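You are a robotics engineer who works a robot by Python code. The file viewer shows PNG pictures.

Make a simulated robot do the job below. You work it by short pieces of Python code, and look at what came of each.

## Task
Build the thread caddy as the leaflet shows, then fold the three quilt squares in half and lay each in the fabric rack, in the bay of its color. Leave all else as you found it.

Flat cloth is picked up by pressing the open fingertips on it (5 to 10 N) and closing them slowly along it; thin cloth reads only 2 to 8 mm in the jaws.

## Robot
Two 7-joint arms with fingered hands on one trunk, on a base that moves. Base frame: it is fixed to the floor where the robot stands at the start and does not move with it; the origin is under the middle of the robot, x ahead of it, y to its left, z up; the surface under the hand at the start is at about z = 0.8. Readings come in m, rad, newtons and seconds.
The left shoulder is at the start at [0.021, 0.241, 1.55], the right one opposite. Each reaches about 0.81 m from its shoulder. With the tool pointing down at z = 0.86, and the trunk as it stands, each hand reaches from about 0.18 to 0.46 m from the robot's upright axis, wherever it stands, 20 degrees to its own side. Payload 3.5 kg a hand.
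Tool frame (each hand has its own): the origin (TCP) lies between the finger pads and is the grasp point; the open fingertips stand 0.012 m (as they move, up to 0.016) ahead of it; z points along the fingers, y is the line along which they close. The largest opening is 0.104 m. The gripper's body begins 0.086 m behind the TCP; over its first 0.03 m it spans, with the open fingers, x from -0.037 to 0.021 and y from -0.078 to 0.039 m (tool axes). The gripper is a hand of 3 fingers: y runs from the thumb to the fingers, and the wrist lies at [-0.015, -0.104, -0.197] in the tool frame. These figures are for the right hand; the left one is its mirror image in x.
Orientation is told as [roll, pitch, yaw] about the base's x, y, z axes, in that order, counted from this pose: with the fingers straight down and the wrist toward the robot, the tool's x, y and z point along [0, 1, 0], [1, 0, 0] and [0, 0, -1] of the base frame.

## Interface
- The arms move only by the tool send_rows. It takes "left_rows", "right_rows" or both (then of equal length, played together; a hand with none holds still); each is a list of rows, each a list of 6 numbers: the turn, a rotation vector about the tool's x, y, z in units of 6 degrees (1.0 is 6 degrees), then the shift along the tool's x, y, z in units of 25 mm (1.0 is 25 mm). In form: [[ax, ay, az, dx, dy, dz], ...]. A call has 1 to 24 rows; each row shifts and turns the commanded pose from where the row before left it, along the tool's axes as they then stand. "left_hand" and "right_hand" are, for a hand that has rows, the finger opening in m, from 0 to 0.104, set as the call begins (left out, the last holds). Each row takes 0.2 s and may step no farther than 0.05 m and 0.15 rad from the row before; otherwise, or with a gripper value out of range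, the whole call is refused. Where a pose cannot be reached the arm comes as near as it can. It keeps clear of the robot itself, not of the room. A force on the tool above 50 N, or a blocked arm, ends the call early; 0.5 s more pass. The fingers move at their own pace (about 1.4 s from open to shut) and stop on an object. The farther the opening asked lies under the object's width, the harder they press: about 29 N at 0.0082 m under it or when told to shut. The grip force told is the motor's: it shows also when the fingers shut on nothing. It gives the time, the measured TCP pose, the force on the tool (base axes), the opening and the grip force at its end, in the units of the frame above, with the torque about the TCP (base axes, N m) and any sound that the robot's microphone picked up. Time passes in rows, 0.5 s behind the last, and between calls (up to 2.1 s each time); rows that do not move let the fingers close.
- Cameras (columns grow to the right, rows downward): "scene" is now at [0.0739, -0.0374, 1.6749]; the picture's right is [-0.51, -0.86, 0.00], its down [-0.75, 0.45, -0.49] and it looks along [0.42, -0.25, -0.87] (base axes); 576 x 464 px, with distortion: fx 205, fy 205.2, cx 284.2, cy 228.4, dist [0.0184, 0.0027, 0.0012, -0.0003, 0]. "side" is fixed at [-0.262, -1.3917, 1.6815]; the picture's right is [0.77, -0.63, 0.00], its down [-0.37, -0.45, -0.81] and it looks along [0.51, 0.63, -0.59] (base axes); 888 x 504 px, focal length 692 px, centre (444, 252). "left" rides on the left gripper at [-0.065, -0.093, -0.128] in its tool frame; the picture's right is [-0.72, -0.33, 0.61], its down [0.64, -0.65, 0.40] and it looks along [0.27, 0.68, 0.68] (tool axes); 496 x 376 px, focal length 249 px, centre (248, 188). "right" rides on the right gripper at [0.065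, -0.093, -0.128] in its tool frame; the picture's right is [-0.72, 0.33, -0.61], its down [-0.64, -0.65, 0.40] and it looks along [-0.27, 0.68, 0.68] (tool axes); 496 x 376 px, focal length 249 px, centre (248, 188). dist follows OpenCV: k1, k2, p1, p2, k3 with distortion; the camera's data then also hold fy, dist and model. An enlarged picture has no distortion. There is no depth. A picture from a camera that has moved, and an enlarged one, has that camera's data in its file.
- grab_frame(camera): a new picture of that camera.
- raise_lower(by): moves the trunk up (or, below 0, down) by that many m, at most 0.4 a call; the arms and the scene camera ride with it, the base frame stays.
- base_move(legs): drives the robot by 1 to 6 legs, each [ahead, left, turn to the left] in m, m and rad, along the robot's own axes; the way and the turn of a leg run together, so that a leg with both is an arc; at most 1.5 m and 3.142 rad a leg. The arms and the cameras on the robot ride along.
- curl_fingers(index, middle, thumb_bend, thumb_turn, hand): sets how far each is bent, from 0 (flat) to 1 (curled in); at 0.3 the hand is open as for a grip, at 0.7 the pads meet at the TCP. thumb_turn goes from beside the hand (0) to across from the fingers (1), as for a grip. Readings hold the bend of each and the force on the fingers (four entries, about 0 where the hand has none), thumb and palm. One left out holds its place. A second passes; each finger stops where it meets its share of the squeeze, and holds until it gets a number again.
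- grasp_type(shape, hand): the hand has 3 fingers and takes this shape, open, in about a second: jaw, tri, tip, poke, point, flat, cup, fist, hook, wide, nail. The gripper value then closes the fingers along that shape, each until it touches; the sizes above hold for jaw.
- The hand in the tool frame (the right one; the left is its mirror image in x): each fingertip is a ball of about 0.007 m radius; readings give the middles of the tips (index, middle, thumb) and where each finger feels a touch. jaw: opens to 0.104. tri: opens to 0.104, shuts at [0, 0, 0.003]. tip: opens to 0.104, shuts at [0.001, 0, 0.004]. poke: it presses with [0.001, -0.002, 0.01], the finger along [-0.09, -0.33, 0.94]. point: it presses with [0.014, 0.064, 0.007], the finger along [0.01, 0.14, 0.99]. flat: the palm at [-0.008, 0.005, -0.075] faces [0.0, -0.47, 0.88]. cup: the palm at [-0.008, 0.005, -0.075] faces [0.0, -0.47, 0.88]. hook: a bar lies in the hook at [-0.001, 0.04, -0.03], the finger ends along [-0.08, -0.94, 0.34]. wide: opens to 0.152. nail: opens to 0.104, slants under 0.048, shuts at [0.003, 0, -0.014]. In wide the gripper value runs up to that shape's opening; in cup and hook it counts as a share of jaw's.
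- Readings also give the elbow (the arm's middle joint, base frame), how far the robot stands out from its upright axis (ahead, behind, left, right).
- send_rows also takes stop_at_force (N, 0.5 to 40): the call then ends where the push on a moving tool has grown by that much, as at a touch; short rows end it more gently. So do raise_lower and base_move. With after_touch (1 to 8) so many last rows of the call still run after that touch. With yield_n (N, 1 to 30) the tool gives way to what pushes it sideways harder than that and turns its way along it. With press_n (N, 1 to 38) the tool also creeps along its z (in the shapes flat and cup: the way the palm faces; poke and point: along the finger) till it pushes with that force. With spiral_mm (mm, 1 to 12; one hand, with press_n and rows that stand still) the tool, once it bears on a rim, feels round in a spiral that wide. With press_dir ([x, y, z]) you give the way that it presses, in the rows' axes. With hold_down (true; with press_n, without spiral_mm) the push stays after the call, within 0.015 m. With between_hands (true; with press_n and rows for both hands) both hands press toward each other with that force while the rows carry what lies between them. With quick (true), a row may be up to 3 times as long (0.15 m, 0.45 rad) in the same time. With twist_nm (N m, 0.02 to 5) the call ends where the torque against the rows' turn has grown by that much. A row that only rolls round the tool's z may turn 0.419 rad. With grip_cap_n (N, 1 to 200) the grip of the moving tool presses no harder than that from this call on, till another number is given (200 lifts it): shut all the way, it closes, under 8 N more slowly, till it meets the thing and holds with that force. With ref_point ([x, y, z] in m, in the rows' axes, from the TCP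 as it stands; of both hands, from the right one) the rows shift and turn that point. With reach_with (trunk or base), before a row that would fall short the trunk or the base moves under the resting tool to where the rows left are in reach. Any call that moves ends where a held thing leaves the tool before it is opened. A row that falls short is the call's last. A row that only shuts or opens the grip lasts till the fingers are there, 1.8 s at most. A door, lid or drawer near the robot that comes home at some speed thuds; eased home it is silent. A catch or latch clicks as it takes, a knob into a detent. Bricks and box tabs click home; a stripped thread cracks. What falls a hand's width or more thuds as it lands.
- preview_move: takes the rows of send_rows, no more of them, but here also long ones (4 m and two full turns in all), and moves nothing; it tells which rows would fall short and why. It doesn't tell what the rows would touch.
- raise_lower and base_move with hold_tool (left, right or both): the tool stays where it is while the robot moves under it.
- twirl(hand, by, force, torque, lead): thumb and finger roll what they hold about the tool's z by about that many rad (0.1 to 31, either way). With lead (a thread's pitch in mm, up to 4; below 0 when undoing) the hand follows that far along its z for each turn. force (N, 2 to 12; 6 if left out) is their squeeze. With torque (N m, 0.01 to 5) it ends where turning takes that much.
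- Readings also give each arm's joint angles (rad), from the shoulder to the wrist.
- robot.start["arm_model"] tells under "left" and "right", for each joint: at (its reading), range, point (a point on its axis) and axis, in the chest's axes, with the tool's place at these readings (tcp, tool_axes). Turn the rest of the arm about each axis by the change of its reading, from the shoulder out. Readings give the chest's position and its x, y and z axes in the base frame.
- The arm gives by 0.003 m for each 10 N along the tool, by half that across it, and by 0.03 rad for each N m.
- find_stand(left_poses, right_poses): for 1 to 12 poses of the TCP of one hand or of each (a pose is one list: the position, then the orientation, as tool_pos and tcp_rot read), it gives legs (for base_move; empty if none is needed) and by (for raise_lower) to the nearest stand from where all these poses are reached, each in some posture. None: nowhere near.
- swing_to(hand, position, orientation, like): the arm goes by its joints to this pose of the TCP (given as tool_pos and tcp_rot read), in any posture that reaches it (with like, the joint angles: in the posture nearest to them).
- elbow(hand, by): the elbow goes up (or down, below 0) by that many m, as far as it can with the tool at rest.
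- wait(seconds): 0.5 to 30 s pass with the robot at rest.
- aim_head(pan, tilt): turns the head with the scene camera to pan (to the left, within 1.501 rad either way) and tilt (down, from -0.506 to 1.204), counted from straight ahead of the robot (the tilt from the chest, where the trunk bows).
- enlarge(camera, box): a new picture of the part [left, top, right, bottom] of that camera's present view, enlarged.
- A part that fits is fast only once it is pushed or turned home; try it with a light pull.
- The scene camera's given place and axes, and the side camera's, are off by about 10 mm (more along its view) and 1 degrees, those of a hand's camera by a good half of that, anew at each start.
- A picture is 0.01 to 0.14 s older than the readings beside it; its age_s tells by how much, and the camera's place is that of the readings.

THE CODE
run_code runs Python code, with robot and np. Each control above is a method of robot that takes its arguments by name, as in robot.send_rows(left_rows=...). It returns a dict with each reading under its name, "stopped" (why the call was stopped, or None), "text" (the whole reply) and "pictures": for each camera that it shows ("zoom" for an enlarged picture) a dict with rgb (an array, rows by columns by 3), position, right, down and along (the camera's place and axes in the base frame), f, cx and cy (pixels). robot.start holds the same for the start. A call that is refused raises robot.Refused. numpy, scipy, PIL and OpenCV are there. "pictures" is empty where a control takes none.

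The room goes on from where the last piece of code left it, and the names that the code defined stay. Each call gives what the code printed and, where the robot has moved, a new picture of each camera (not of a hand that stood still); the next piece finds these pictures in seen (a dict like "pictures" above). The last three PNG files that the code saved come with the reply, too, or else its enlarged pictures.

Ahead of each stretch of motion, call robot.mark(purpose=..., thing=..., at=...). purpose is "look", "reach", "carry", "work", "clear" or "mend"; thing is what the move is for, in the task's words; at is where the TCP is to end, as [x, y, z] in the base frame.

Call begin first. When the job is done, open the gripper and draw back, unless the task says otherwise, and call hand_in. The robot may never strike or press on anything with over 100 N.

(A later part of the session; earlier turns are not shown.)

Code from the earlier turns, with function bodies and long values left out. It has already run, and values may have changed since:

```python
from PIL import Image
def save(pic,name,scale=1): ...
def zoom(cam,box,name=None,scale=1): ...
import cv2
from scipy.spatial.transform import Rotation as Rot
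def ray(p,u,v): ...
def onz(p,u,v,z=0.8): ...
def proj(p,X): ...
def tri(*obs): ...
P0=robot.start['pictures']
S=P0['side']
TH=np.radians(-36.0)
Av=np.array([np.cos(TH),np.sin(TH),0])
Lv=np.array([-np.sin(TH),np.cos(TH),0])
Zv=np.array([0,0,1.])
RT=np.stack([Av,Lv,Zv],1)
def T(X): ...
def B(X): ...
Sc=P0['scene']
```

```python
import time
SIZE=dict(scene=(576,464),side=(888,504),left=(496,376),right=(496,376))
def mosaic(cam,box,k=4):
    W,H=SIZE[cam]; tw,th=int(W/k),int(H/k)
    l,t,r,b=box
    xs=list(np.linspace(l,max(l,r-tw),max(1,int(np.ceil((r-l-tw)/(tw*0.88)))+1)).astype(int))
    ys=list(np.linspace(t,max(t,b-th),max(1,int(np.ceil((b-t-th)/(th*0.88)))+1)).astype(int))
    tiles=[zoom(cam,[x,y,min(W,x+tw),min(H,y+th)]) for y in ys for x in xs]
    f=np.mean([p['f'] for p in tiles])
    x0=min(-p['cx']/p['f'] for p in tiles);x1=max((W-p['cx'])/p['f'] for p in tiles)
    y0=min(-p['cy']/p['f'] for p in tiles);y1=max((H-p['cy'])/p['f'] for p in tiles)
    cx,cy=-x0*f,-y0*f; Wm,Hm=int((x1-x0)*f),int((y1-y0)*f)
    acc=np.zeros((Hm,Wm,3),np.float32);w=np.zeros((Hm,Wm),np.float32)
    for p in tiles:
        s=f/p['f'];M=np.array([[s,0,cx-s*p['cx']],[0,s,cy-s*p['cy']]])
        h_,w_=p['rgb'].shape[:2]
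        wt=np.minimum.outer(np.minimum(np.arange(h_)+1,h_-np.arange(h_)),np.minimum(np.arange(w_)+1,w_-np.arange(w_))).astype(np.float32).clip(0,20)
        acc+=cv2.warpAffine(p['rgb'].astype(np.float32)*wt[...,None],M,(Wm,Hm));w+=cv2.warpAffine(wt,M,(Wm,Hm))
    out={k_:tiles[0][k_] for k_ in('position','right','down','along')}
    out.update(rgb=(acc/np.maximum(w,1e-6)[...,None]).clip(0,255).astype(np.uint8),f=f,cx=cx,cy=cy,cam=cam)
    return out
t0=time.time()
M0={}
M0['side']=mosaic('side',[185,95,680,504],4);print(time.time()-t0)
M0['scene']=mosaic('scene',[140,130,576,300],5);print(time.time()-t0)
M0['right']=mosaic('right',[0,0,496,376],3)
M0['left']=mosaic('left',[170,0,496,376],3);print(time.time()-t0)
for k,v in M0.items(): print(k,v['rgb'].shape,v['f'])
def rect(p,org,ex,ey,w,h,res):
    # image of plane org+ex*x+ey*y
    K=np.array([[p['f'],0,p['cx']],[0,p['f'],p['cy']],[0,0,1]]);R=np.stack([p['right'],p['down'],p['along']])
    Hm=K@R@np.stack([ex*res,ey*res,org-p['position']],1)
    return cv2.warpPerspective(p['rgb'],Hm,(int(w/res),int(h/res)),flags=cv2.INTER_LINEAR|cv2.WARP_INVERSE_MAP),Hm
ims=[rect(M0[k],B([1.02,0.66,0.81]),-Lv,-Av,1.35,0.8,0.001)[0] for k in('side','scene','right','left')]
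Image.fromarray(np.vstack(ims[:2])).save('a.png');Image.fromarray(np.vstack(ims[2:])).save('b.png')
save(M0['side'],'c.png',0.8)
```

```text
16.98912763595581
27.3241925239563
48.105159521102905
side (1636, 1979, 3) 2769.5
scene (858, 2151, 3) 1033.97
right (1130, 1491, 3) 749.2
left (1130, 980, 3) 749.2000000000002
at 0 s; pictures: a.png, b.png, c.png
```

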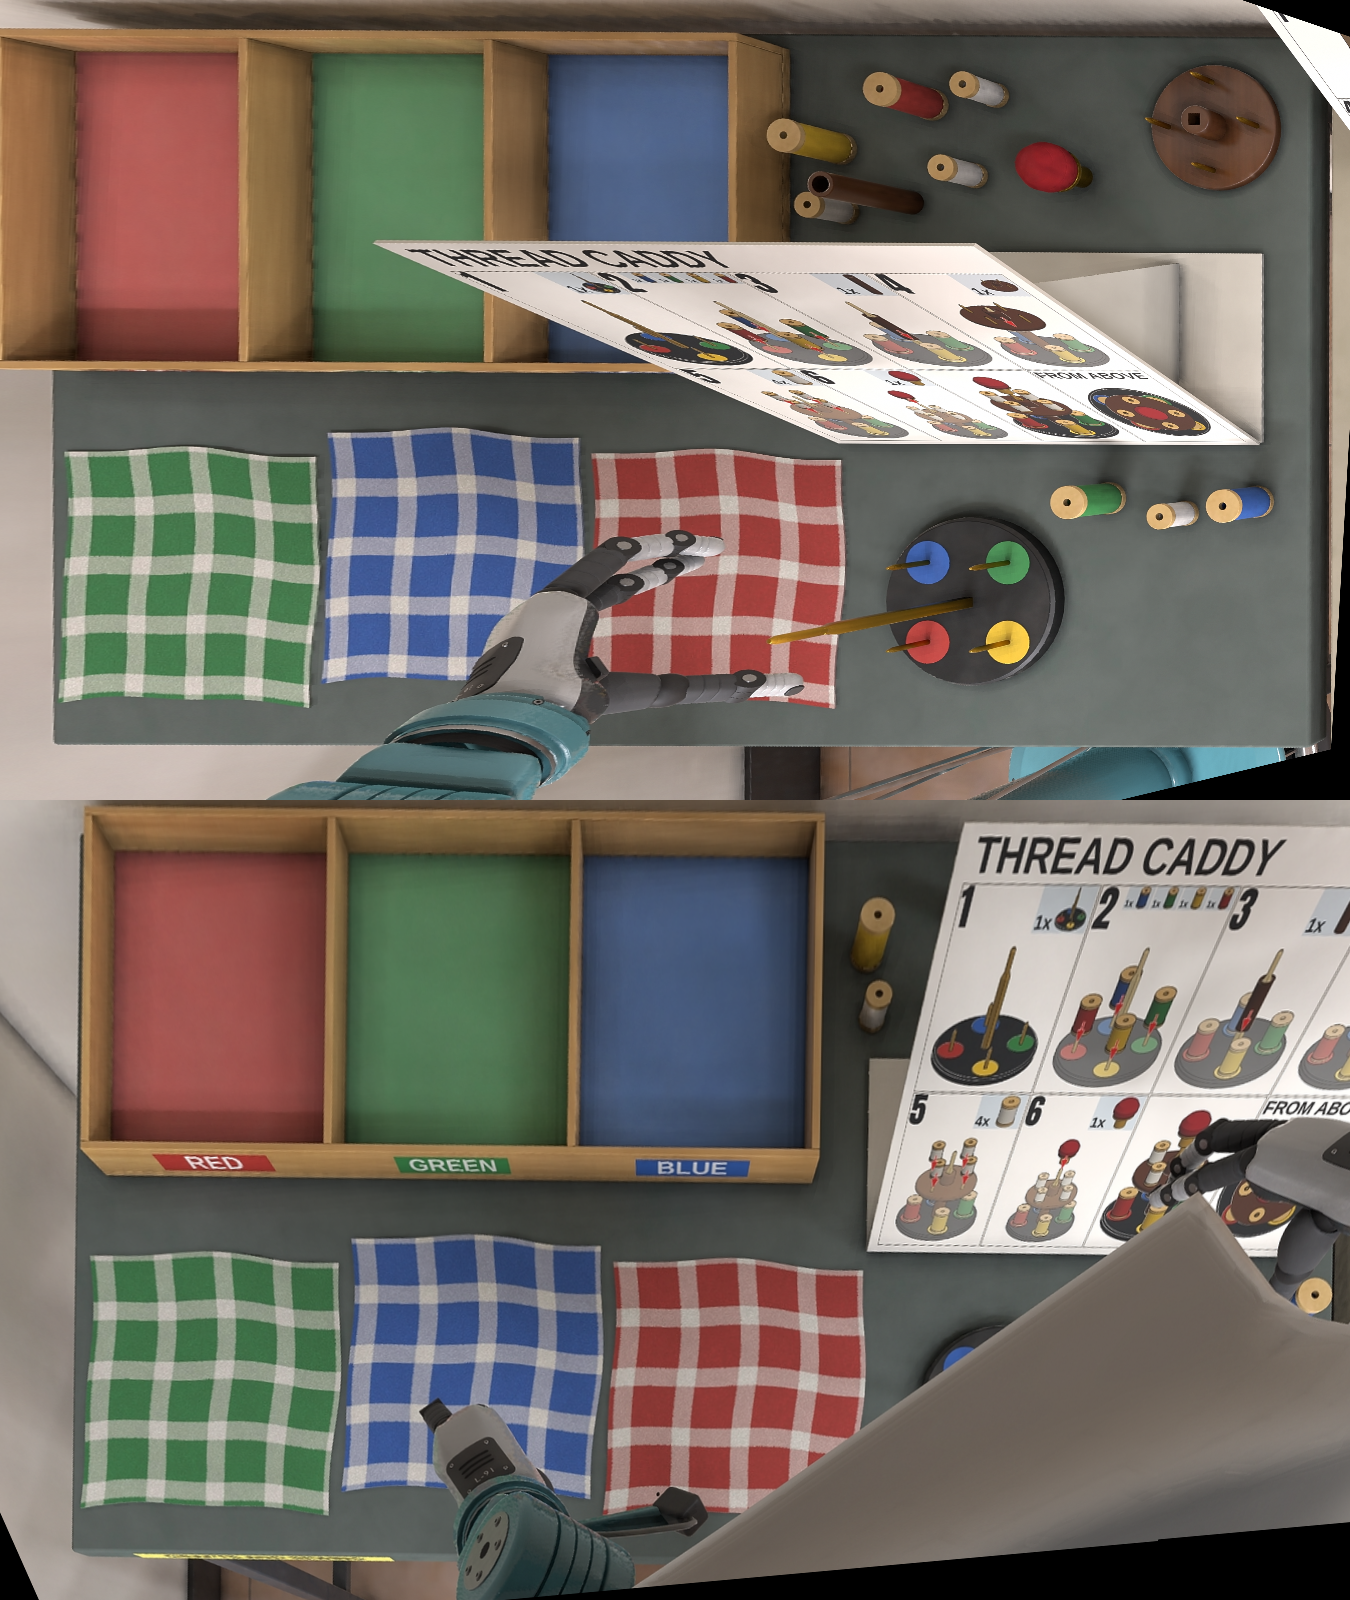

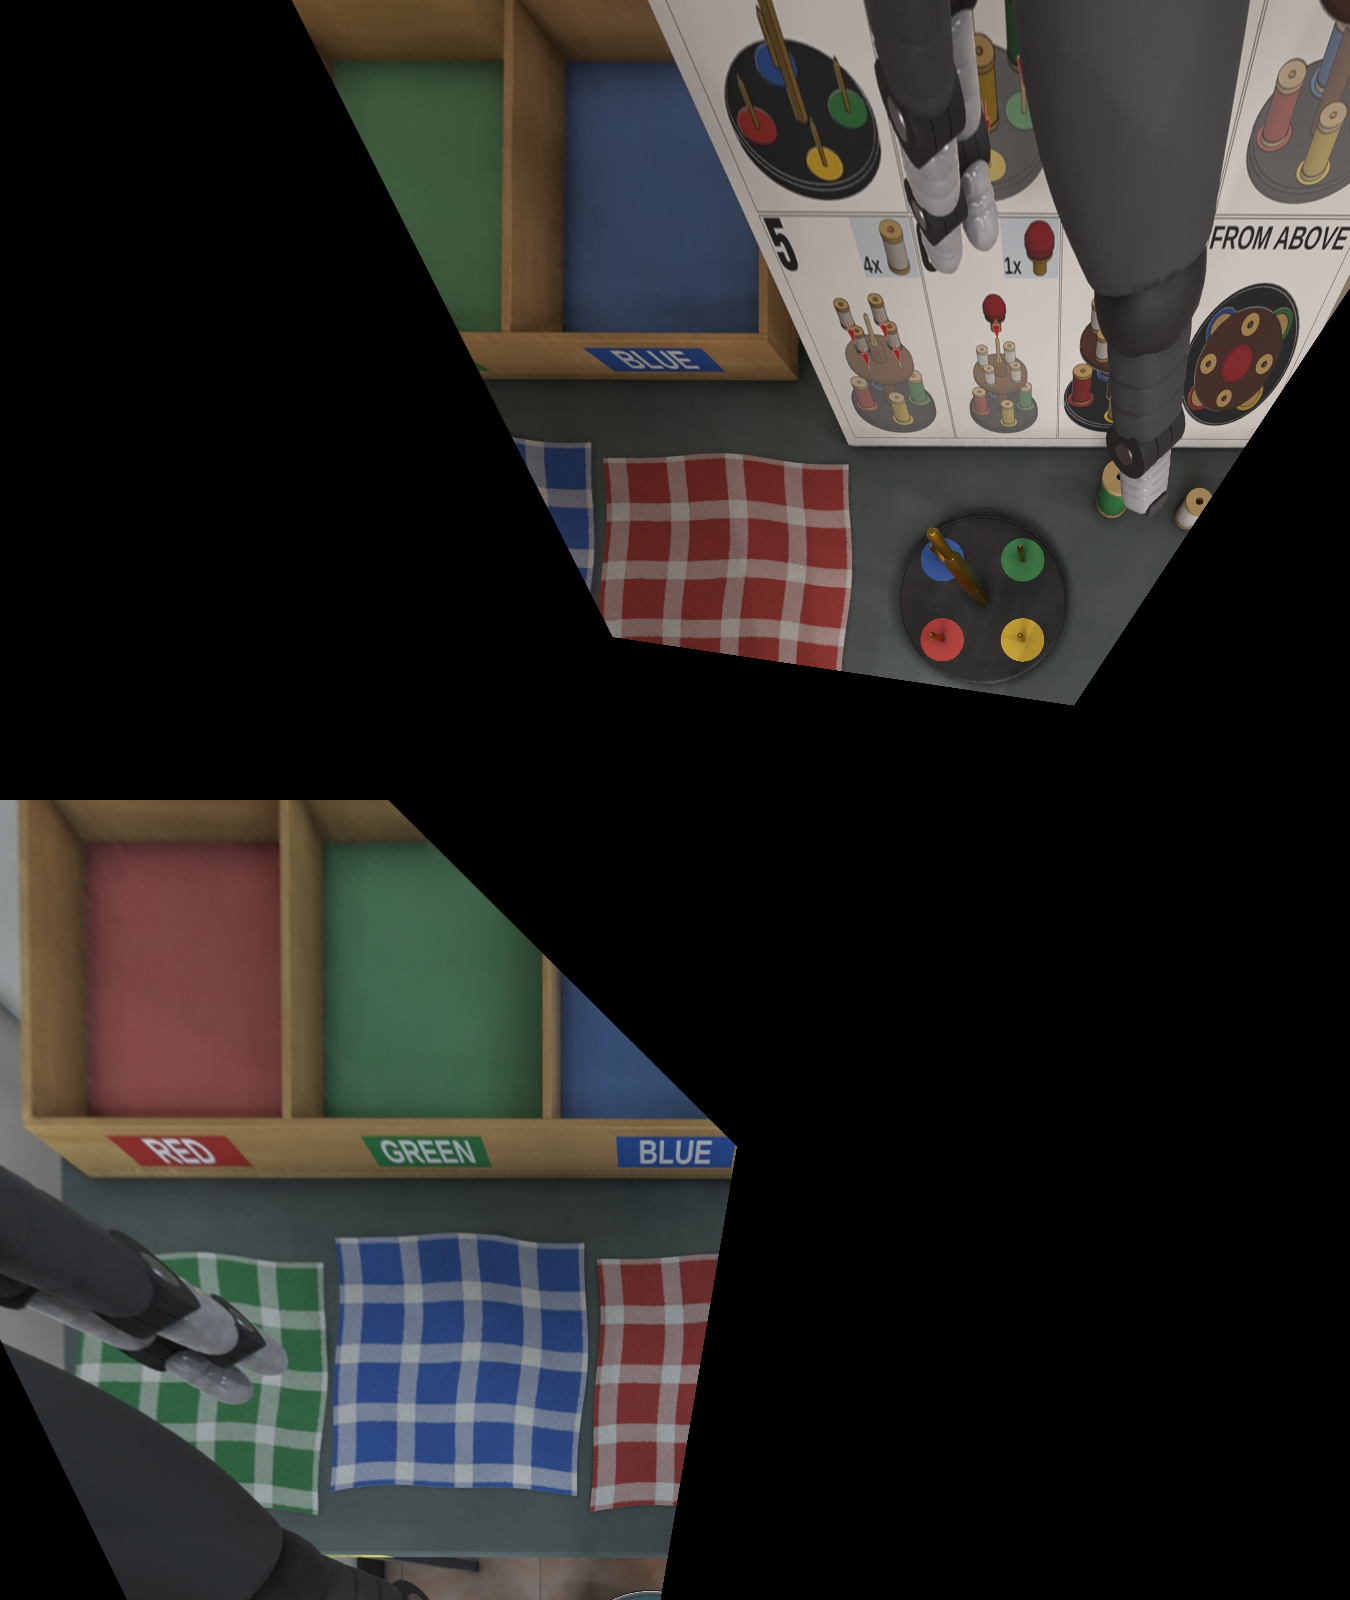

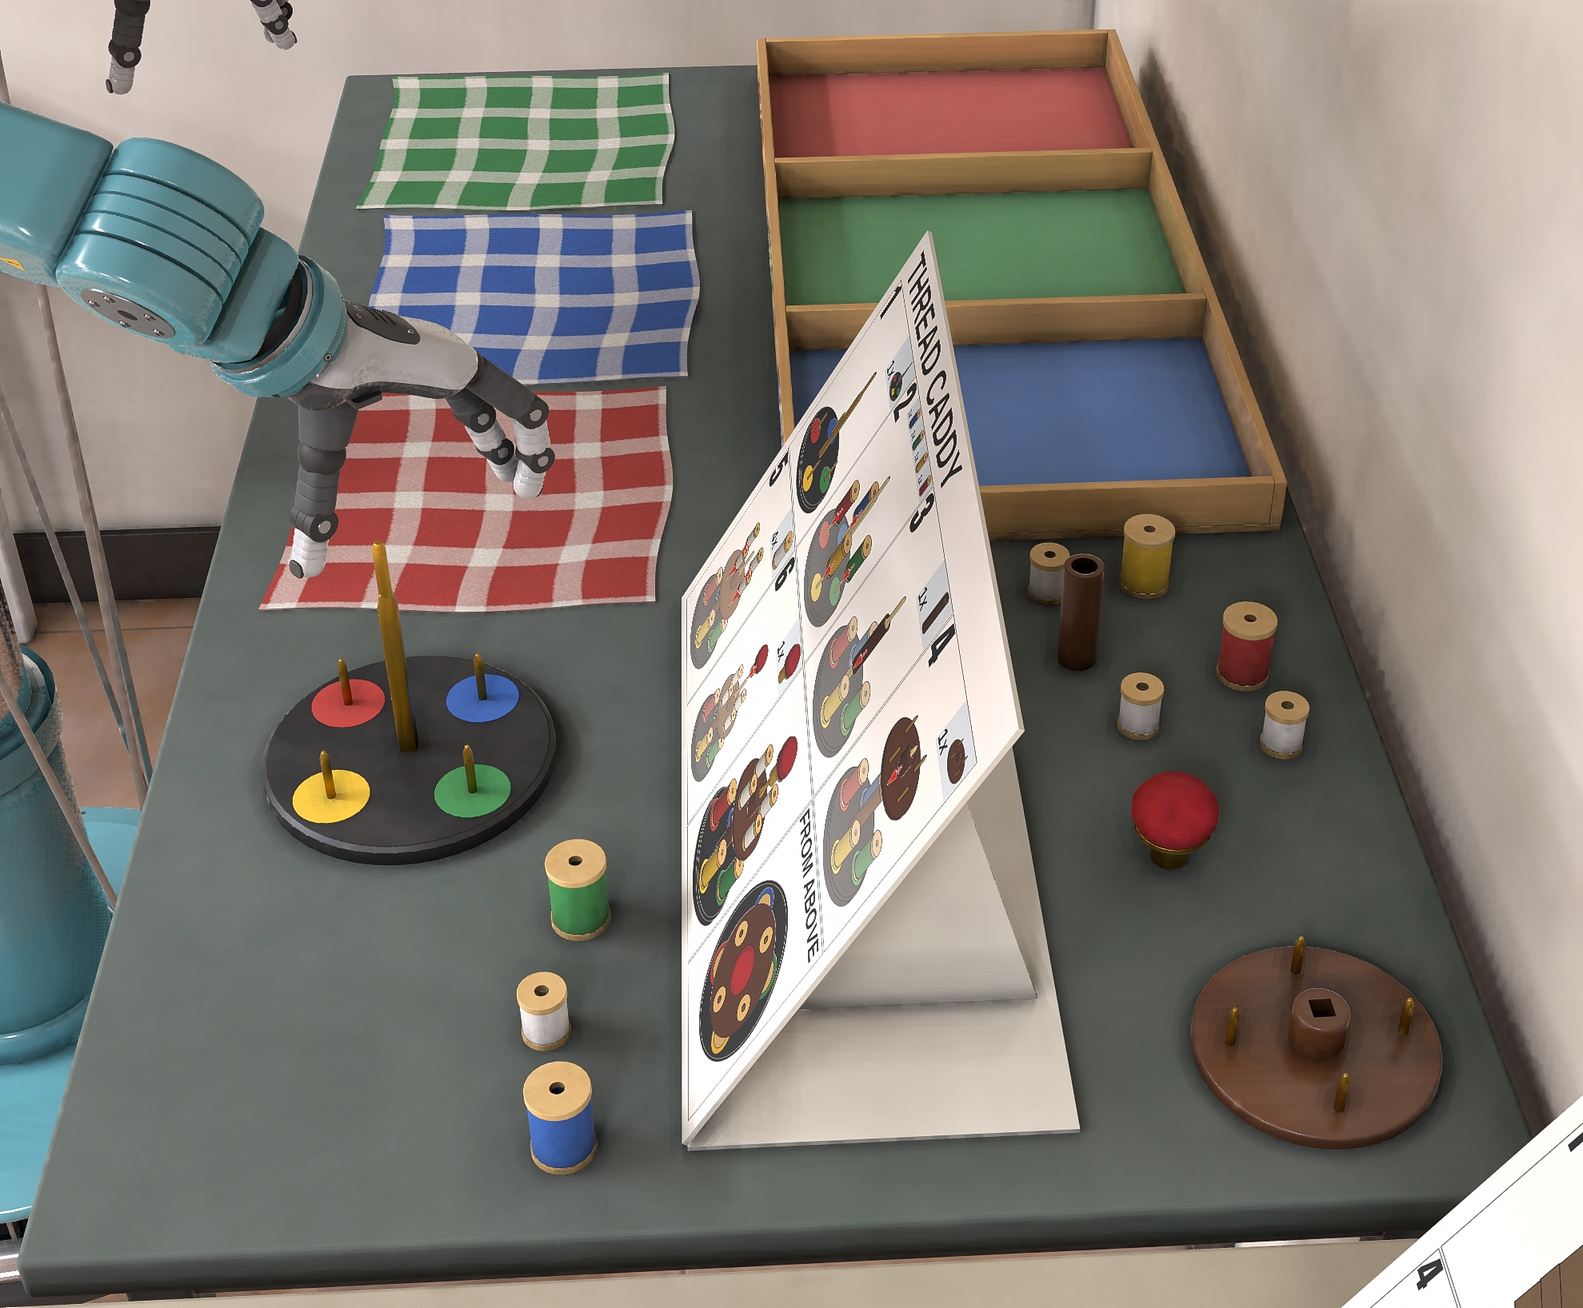

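```python
pz=zoom('scene',[160,270,220,300])
im,_=rect(pz,B([0.274,0.56,0.83]),-Lv,-Zv,0.34,0.08,0.0003)
pz2=zoom('left',[230,250,310,290])
im2,_=rect(pz2,B([0.274,0.56,0.83]),-Lv,-Zv,0.34,0.08,0.0003)
Image.fromarray(np.vstack([im,im2])).save('a.png')
# leaflet plane rectification
o=B([0.722,-0.17,1.09]); ey=B([0.575-0.72,0,0.812-1.08]); ey/=np.linalg.norm(ey)
LP=(o-ey*0.02,-Lv,ey,0.5,0.36,0.0008)
ims=[rect(M0[k],*LP)[0] for k in('side','scene','right')]
Image.fromarray(np.hstack(ims)).save('b.png')
save(M0['right'],'c.png')
```

```text
at 0 s; pictures: a.png, b.png, c.png
```

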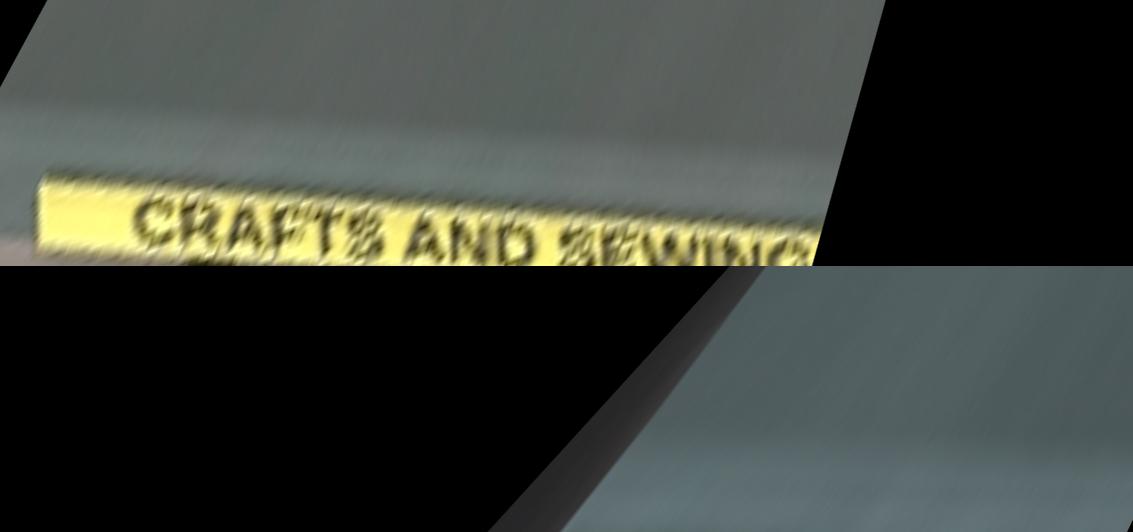

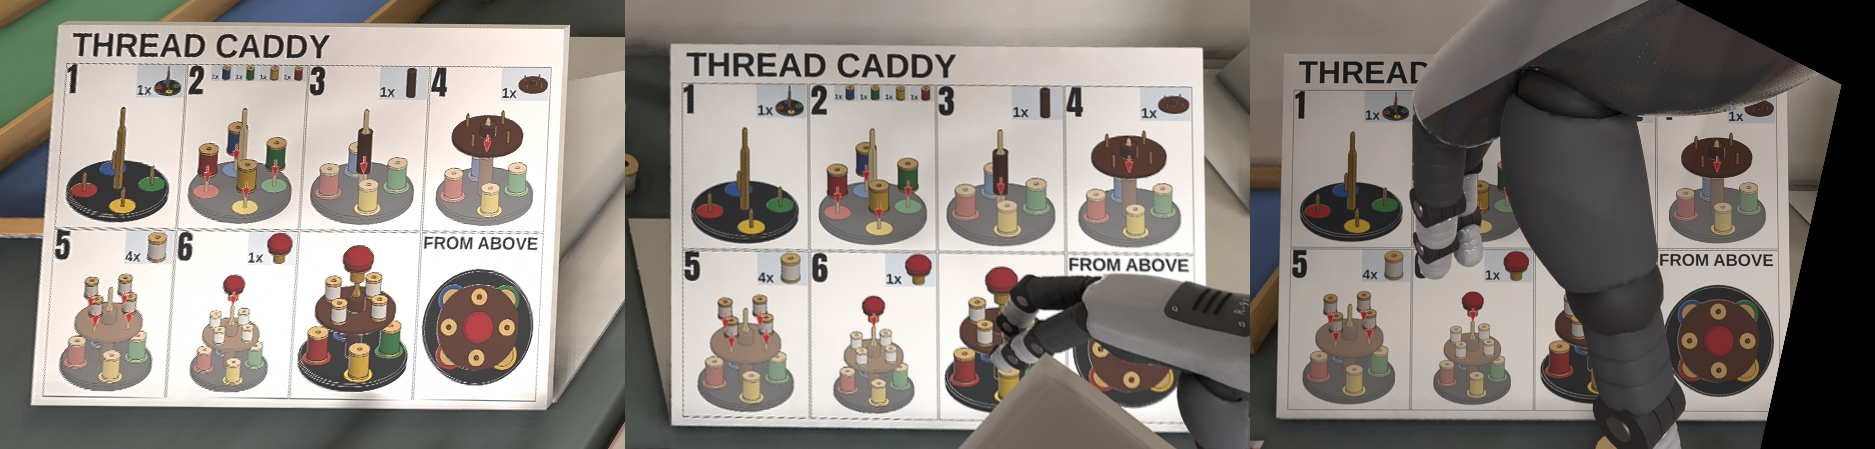

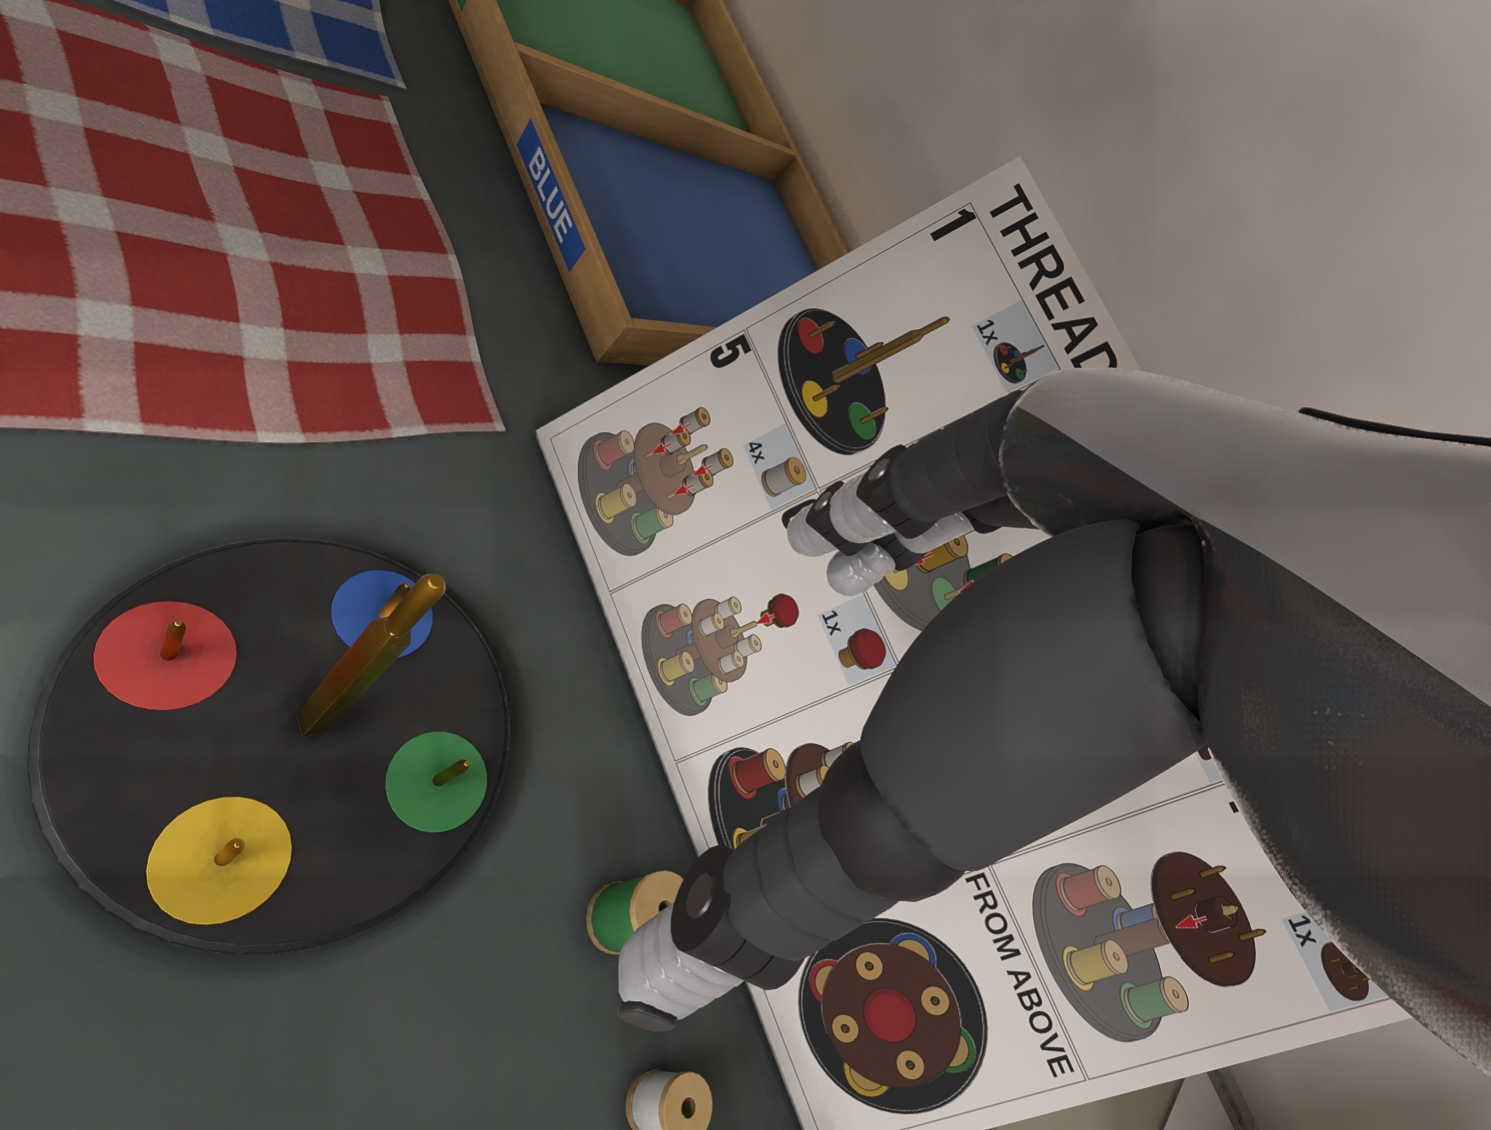

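```python
from scipy.optimize import least_squares
CAL={c:np.zeros(6) for c in SIZE}
def camR(p): 
    R=np.stack([p['right'],p['down'],p['along']],1); U,_,Vt=np.linalg.svd(R); return U@Vt
def cor(p,c=None,extra=None):
    c=CAL[p['cam']] if c is None else c
    if extra is None: extra=p.get('dv')
    if extra is not None: c=c+extra
    R=camR(p); R2=R@Rot.from_rotvec(c[:3]).as_matrix()
    q=dict(p); q.update(position=np.array(p['position'])+R@c[3:],right=R2[:,0],down=R2[:,1],along=R2[:,2]); return q
def gray(im): 
    return im.astype(np.float32)
def patch(p,X,ex,ey,half,res):
    return rect(p,X-(ex+ey)*half,ex,ey,2*half+res*1.01,2*half+res*1.01,res)[0]
def match(pref,Xref,p,X,ex,ey,half=0.02,sr=0.02,res=0.0008):
    n=int(round(half/res));m=int(round(sr/res))
    t=patch(pref,Xref,ex,ey,n*res,res).astype(np.float32);s=patch(p,X,ex,ey,(n+m)*res,res).astype(np.float32)
    if (t.sum(2)==0).mean()>0.01: return None,0
    t=cv2.GaussianBlur(t,(0,0),1.2);s=cv2.GaussianBlur(s,(0,0),1.2)
    c=cv2.matchTemplate(s,t,cv2.TM_CCOEFF_NORMED);_,mx,_,(i,j)=cv2.minMaxLoc(c)
    if not(0<i<c.shape[1]-1 and 0<j<c.shape[0]-1): return None,0
    di=0.5*(c[j,i-1]-c[j,i+1])/(c[j,i-1]-2*c[j,i]+c[j,i+1]);dj=0.5*(c[j-1,i]-c[j+1,i])/(c[j-1,i]-2*c[j,i]+c[j+1,i])
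    return proj(p,X+ex*(i+di-m)*res+ey*(j+dj-m)*res),mx
VIEWS={k+'0':M0[k] for k in M0}
LM={};OBS=[]
def hitplane(p,uv,X,n):
    o,d=ray(p,*uv);return o+d*((X-o)@n)/(d@n)
# cloth landmarks, reference: scene
im=rect(M0['scene'],B([1.02,0.66,0.81]),-Lv,-Av,1.35,0.8,0.001)[0]
mask=np.zeros(im.shape[:2],np.uint8);mask[430:720,75:875]=1;mask[575:,395:720]=0;mask[620:,740:]=0
fs=cv2.goodFeaturesToTrack(cv2.GaussianBlur(im[...,1],(0,0),3),70,0.05,30,mask=mask,blockSize=11)[:,0]
for i,(x,y) in enumerate(fs):
    X=B([1.02-y/1000,0.66-x/1000,0.81]);LM['c%d'%i]=dict(X=X,ex=-Lv,ey=-Av,ref='scene0',uv=proj(M0['scene'],X),kind='cloth')
im=rect(M0['scene'],*LP)[0]
mask=np.zeros(im.shape[:2],np.uint8);mask[55:410,60:565]=1;mask[255:,350:]=0
fs=cv2.goodFeaturesToTrack(cv2.GaussianBlur(im[...,1],(0,0),2),45,0.03,35,mask=mask,blockSize=15)[:,0]
for i,(x,y) in enumerate(fs):
    X=LP[0]+LP[1]*x*LP[5]+LP[2]*y*LP[5];LM['p%d'%i]=dict(X=X,ex=LP[1],ey=LP[2],ref='scene0',uv=proj(M0['scene'],X),kind='leaf')
def automatch(vn,kinds=('cloth','leaf'),sr=0.026,thr=0.88):
    global OBS
    OBS=[o for o in OBS if not(o[0]==vn and LM[o[1]]['kind'] in kinds)]
    p=cor(VIEWS[vn]);n=0
    for k,L in LM.items():
        if L['kind'] not in kinds: continue
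        if L['ref']==vn: OBS.append((vn,k,L['uv'],0.0006));continue
        if (L['X']-p['position'])@p['along']<0.05: continue
        pr=cor(VIEWS[L['ref']]);Xr=hitplane(pr,L['uv'],L['X'],np.cross(L['ex'],L['ey']))
        uv,s=match(pr,Xr,p,L['X'],L['ex'],L['ey'],half=0.022,sr=sr)
        if uv is not None and s>thr: OBS.append((vn,k,uv,0.0006));n+=1
    return n
for v in VIEWS: print(v,automatch(v,thr=0.82))
def toolR(rpy): return Rot.from_euler('xyz',rpy).as_matrix()@np.array([[0,1,0],[1,0,0],[0,0,-1.]])
st=robot.start
def tips(r,h): 
    R=toolR(r[h+'_tcp_rot']);return [np.array(r[h+'_tool_pos'])+R@np.array(t) for t in r[h+'_fingertips']]
def crop(p,X,half=40,scale=4,pts=None):
    u,v=proj(p,X);M=np.array([[scale,0,(half-u)*scale],[0,scale,(half-v)*scale]])
    im=cv2.warpAffine(p['rgb'],M,(2*half*scale,2*half*scale),flags=cv2.INTER_CUBIC)
    for Y,r_ in (pts or []):
        q=(proj(p,Y)-[u,v]+half)*scale;rr=r_*p['f']/((Y-p['position'])@p['along'])*scale
        cv2.circle(im,tuple(int(round(a)) for a in q),max(1,int(rr)),(0,255,255),1,cv2.LINE_AA)
        cv2.drawMarker(im,tuple(int(round(a)) for a in q),(255,0,255),cv2.MARKER_CROSS,8,1)
    return im
# manual points (side mosaic shown at 0.8)
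def addm(name,obs,X=None,sig=0.0007,fix=None):
    global OBS
    OBS=[o for o in OBS if not(o[1]==name and o[0] in obs)]
    for vn,uv in obs.items(): OBS.append((vn,name,np.array(uv,float),sig))
    if name not in LM:
        if X is None: X=tri(*[(cor(VIEWS[vn]),*uv) for vn,uv in obs.items()])[0]
        LM[name]=dict(X=np.array(X),kind='man',fix=fix,X0=np.array(X))
s8=lambda u,v:(u/0.8,v/0.8)
addm('post',{'side0':s8(379,543),'right0':(433,583)})
addm('pegR',{'side0':s8(341.5,659.5),'right0':(177,625)})
addm('pegY',{'side0':s8(323.5,751),'right0':(239,844)})
addm('pegG',{'side0':s8(467.5,745),'right0':(466,764)})
addm('pegB',{'side0':s8(478.5,654),'right0':(406,587)})
addm('wf',{'side0':s8(541.5,991.5),'right0':(688,1107.5)})
addm('leafTL',{'side0':s8(927,232),'right0':(1020,157)})
def ba(zt=None,verbose=True,viewsig=(0.0015,0.0007)):
    cnt={}
    for o in OBS: cnt[o[1]]=cnt.get(o[1],0)+1
    names=[k for k in LM if cnt.get(k,0)>=2 or (cnt.get(k,0)==1 and LM[k].get('fix'))];ix={k:i for i,k in enumerate(names)}
    obs=[o for o in OBS if o[1] in ix];cams=list(CAL);vs=list(VIEWS)
    x0=np.concatenate([CAL[c] for c in cams]+[VIEWS[v].get('dv',np.zeros(6)) for v in vs]+[[G['zc']]]+[LM[k]['X'] for k in names])
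    nv=len(vs);off=24+6*nv+1
    byv={v:[o for o in obs if o[0]==v] for v in vs}
    arr={v:(np.array([ix[o[1]] for o in byv[v]],int),np.array([o[2] for o in byv[v]]).reshape(-1,2),np.array([o[3] for o in byv[v]])) for v in vs}
    cl=np.array([ix[k] for k in names if LM[k]['kind']=='cloth'],int);fx=[k for k in names if LM[k].get('fix')]
    def f(x,det=False):
        X=x[off:].reshape(-1,3);r=[];D={}
        for j,v in enumerate(vs):
            I,uv,sg=arr[v];ci=cams.index(VIEWS[v]['cam']);dv=x[24+6*j:30+6*j]
            p=cor(VIEWS[v],x[6*ci:6*ci+6],dv);d=X[I]-p['position'];z=d@p['along']
            e=np.stack([d@p['right']-z*(uv[:,0]-p['cx'])/p['f'],d@p['down']-z*(uv[:,1]-p['cy'])/p['f']],1)
            D[v]=e;e=(e/sg[:,None]).ravel();r.append(np.sign(e)*np.sqrt(4*np.log1p(e*e/4)))
            s=VIEWS[v].get('vs',viewsig) if VIEWS[v]['cam']!='side' else (1e-5,1e-5)
            r+= [dv[:3]/s[0],dv[3:]/s[1]]
        for ci,c in enumerate(cams):
            k=0.55 if c in('left','right') else 1
            r+=[x[6*ci:6*ci+3]/(0.012*k),x[6*ci+3:6*ci+6]/(np.array([0.007,0.007,0.015])*k)]
        r.append((X[cl,2]-x[off-1])/0.0007);r.append([(x[off-1]-G['zc0'])/G['zcs']])
        for k in fx: r.append((X[ix[k]]-LM[k]['X0'])/LM[k]['fix'])
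        return D if det else np.concatenate(r)
    s=least_squares(f,x0,x_scale=0.001,max_nfev=25)
    x=s.x
    for ci,c in enumerate(cams): CAL[c]=x[6*ci:6*ci+6]
    for j,v in enumerate(vs): VIEWS[v]['dv']=x[24+6*j:30+6*j]
    G['zc']=x[off-1]
    for k in names: LM[k]['X']=x[off+3*ix[k]:off+3*ix[k]+3]
    if verbose:
        D=f(x,True);C=np.linalg.inv(s.jac.T@s.jac);sd=np.sqrt(np.diag(C))
        for ci,c in enumerate(cams): print(c,CAL[c],'sd',sd[6*ci:6*ci+6])
        for v in vs: print(v,len(D[v]),'med mm',np.median(np.linalg.norm(D[v],axis=1))*1e3 if len(D[v]) else 0,VIEWS[v]['dv'])
        print('zc',G['zc'],sd[off-1])
        for k in names:
            if LM[k]['kind']=='man': print(k,T(LM[k]['X']),sd[off+3*ix[k]:off+3*ix[k]+3])
G=dict(zc=0.805,zc0=0.803,zcs=0.01)
ba()
for v in VIEWS: print(v,automatch(v,sr=0.015))
ba()
ims=[]
for vn,h in(('right0','right'),('left0','left'),('side0','right'),('side0','left')):
    p=cor(VIEWS[vn]);tp=tips(st,h)
    ims.append(np.vstack([crop(p,(tp[0]+tp[1])/2,75,3,[(t,0.007) for t in tp]),crop(p,tp[2],75,3,[(t,0.007) for t in tp])]))
Image.fromarray(np.hstack(ims)).save('a.png')
```

```text
side0 108
scene0 0
right0 42
left0 41
scene [-0.0046 -0.0092 -0.009  -0.0047 -0.0041  0.0103] sd [0.0033 0.0034 0.0034 0.004  0.0036 0.0055]
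side [-0.0053 -0.0037  0.0011 -0.002  -0.001  -0.0045] sd [0.0009 0.003  0.0026 0.005  0.0034 0.0094]
left [-0.0084  0.0018  0.0057  0.0021 -0.0019 -0.0004] sd [0.0035 0.0029 0.0031 0.003  0.0029 0.0043]
right [-0.002   0.0002 -0.0034 -0.0023  0.0003 -0.0068] sd [0.0031 0.003  0.0029 0.0028 0.0028 0.0041]
side0 115 med mm 0.14492845161382542 [-0. -0.  0. -0. -0. -0.]
scene0 112 med mm 0.13729600081153753 [-0.0001 -0.0001 -0.0001 -0.     -0.      0.    ]
right0 49 med mm 0.19169846891430425 [-0.0001  0.     -0.0002 -0.0001  0.     -0.    ]
left0 41 med mm 0.1868228486084592 [-0.0004  0.0001  0.0003  0.0001 -0.0001 -0.    ]
zc 0.8066921498177125 0.004454359692908595
post [ 0.4133 -0.3247  0.9643] [0.0035 0.0029 0.004 ]
pegR [ 0.3735 -0.2857  0.8514] [0.0036 0.0029 0.0045]
pegY [ 0.3737 -0.3646  0.8525] [0.0035 0.003  0.0044]
pegG [ 0.4522 -0.3646  0.8523] [0.0036 0.0031 0.0044]
pegB [ 0.4525 -0.2858  0.8513] [0.0037 0.003  0.0044]
wf [ 0.5004 -0.5307  0.8368] [0.0037 0.0038 0.0044]
leafTL [ 0.7186 -0.191   1.0691] [0.0045 0.0035 0.0036]
side0 106
scene0 0
right0 46
left0 40
scene [-0.0057 -0.0106 -0.0087 -0.0043 -0.0051  0.0091] sd [0.0031 0.0031 0.0034 0.0039 0.0035 0.0055]
side [-0.0051 -0.0037  0.0014 -0.0017 -0.0006 -0.0066] sd [0.0009 0.003  0.0026 0.005  0.0034 0.0094]
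left [-0.0095  0.0007  0.0063  0.0018 -0.0021 -0.0006] sd [0.0034 0.0029 0.0031 0.003  0.0029 0.0043]
right [-0.0016  0.0008 -0.0027 -0.003   0.0004 -0.0069] sd [0.0031 0.0029 0.0028 0.0027 0.0028 0.0041]
side0 113 med mm 0.11496046451617253 [-0. -0.  0. -0. -0. -0.]
scene0 111 med mm 0.10624487991113145 [-0.0001 -0.0002 -0.0001 -0.     -0.0001  0.    ]
right0 53 med mm 0.11398155664619412 [-0.0001  0.     -0.0001 -0.0001  0.     -0.    ]
left0 40 med mm 0.14476596619123736 [-0.0005  0.      0.0003  0.0001 -0.0001 -0.    ]
zc 0.806171287372955 0.00444798754623361
post [ 0.4131 -0.3244  0.9638] [0.0035 0.0029 0.0039]
pegR [ 0.3733 -0.2853  0.8508] [0.0036 0.0029 0.0045]
pegY [ 0.3735 -0.3643  0.8518] [0.0035 0.0029 0.0044]
pegG [ 0.4521 -0.3643  0.8516] [0.0036 0.0031 0.0044]
pegB [ 0.4524 -0.2854  0.8506] [0.0037 0.003  0.0044]
wf [ 0.5003 -0.5307  0.8359] [0.0037 0.0038 0.0044]
leafTL [ 0.7191 -0.1905  1.0689] [0.0045 0.0035 0.0036]
at 0 s; pictures: a.png
```

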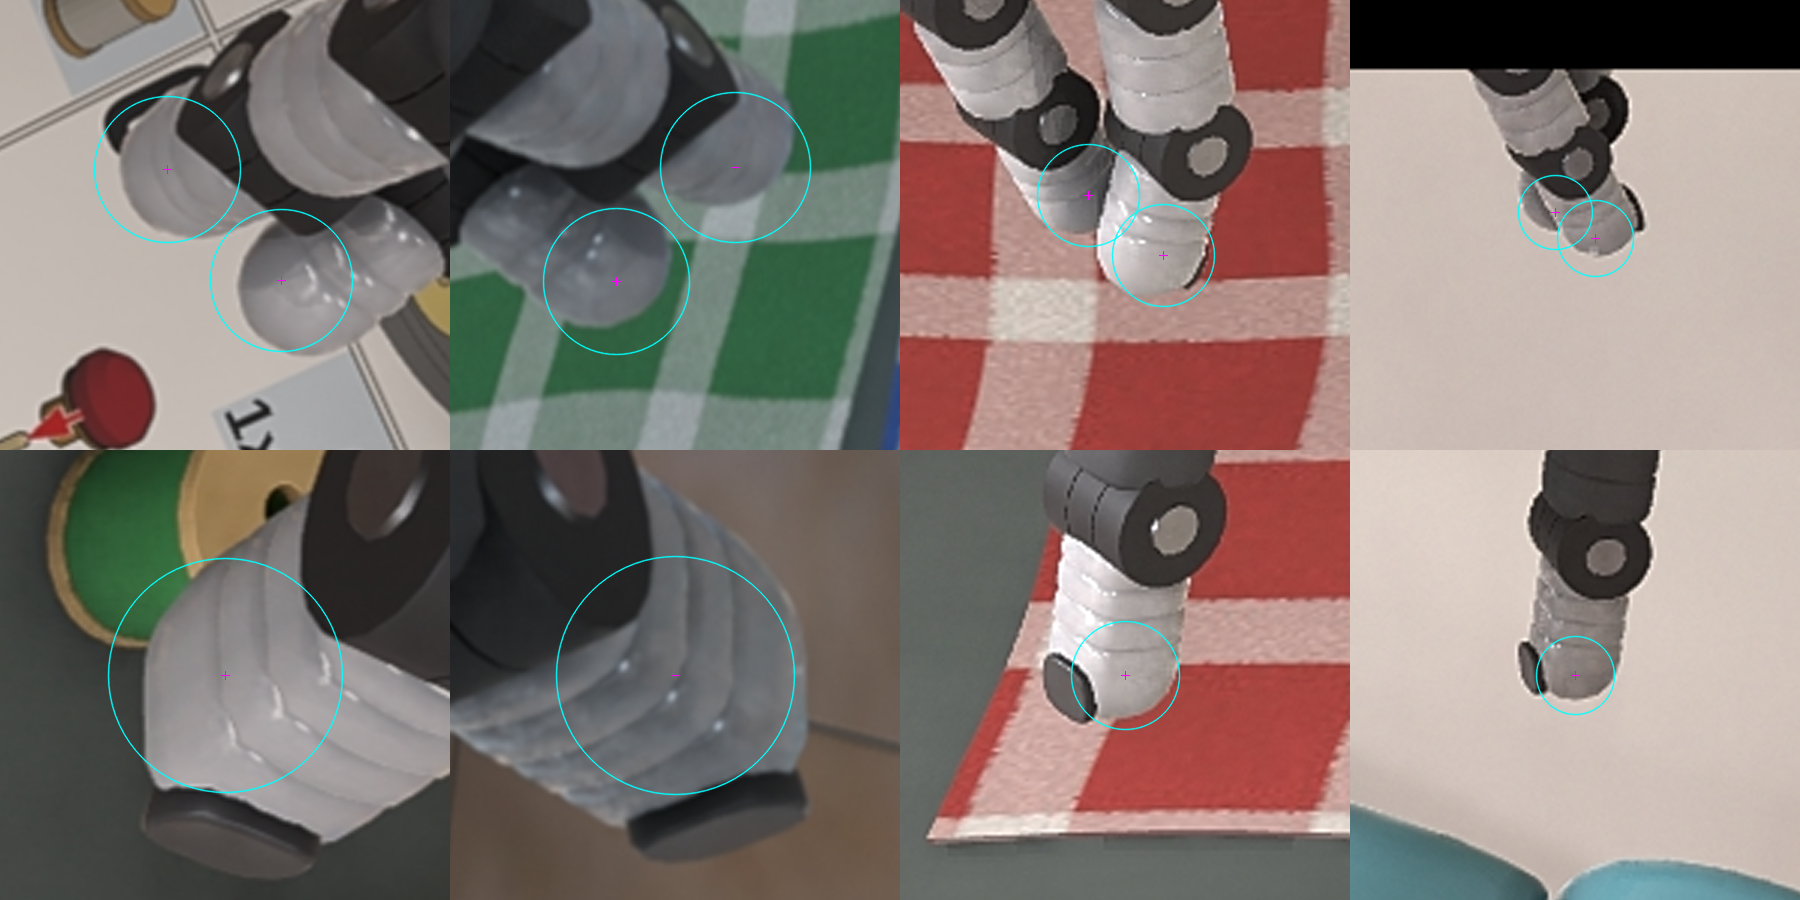

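```python
def uncrop(p,X,half,scale,x,y):
    return proj(p,X)+np.array([x,y])/scale-half
def ftip(vn,h,i,x,y,r=st,tag='0'):
    p=cor(VIEWS[vn]);tp=tips(r,h);c=(tp[0]+tp[1])/2 if i<2 else tp[2]
    return ('tip%s%s%d'%(tag,h,i),{vn:uncrop(p,c,75,3,x,y)},tp[i])
L_=[ftip('right0','right',0,188,170),ftip('right0','right',1,309,286),ftip('left0','left',1,150,257),ftip('left0','left',0,275,135),
 ftip('side0','right',1,249,243),ftip('side0','right',2,222,216),ftip('side0','left',0,246,219),ftip('side0','left',2,227,210)]
for n,o,X in L_: addm(n,o,X=X,sig=0.0007,fix=0.0012)
ba()
Sd=cor(M0['side'])
ims=[rect(cor(M0[k]),B([1.02,0.66,G['zc']]),-Lv,-Av,1.35,0.8,0.001)[0] for k in('side','scene')]
Image.fromarray(np.vstack(ims)).save('a.png')
zb=zoom('side',[495,245,615,375],'b.png',1.8);zb['cam']='side'
zb1=zoom('side',[480,245,628,329],'b.png',1.8);zb1['cam']='side'
zb2=zoom('side',[505,325,700,456],'c.png',1.8);zb2['cam']='side'
```

```text
scene [-0.0057 -0.0112 -0.0107 -0.0056 -0.0032  0.0115] sd [0.003  0.0028 0.0022 0.0026 0.0025 0.0021]
side [-0.0053 -0.0055 -0.      0.0008  0.0007 -0.0038] sd [0.0009 0.0018 0.0018 0.0025 0.0013 0.0039]
left [-0.0106  0.0005  0.0048  0.0024 -0.0001  0.0022] sd [0.0028 0.0026 0.0023 0.0012 0.0012 0.0014]
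right [-0.0007 -0.0002 -0.0042 -0.005   0.0005 -0.0042] sd [0.0026 0.0027 0.0021 0.0012 0.0011 0.0012]
side0 117 med mm 0.11608457115541047 [-0. -0. -0.  0.  0. -0.]
scene0 111 med mm 0.10868998065335833 [-0.0001 -0.0002 -0.0002 -0.0001 -0.      0.    ]
right0 55 med mm 0.13794843574287544 [-0.     -0.     -0.0002 -0.0002  0.     -0.    ]
left0 42 med mm 0.15342136418208416 [-0.0005  0.      0.0002  0.0001 -0.      0.    ]
zc 0.8026379375186461 0.0012222425151945538
post [ 0.4135 -0.323   0.9604] [0.0011 0.0011 0.0014]
pegR [ 0.3735 -0.284   0.8473] [0.0011 0.0012 0.0018]
pegY [ 0.3739 -0.363   0.8484] [0.001  0.0011 0.0016]
pegG [ 0.4526 -0.3628  0.8481] [0.0011 0.0011 0.0015]
pegB [ 0.4527 -0.2838  0.8471] [0.0012 0.0011 0.0017]
wf [ 0.5011 -0.5293  0.8325] [0.0012 0.0014 0.0014]
leafTL [ 0.7194 -0.1884  1.0656] [0.0016 0.0011 0.0011]
tip0right0 [ 0.4906 -0.3496  1.0257] [0.001  0.0009 0.001 ]
tip0right1 [ 0.501  -0.3631  1.0249] [0.0009 0.0009 0.0008]
tip0left1 [0.2971 0.1653 1.0382] [0.001  0.0009 0.001 ]
tip0left0 [0.3069 0.1512 1.0393] [0.0009 0.0009 0.0008]
tip0right2 [ 0.3995 -0.4238  1.026 ] [0.0009 0.0011 0.001 ]
tip0left2 [0.2087 0.0881 1.0396] [0.0009 0.0011 0.0009]
at 0 s; pictures: a.png, b.png, c.png
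```

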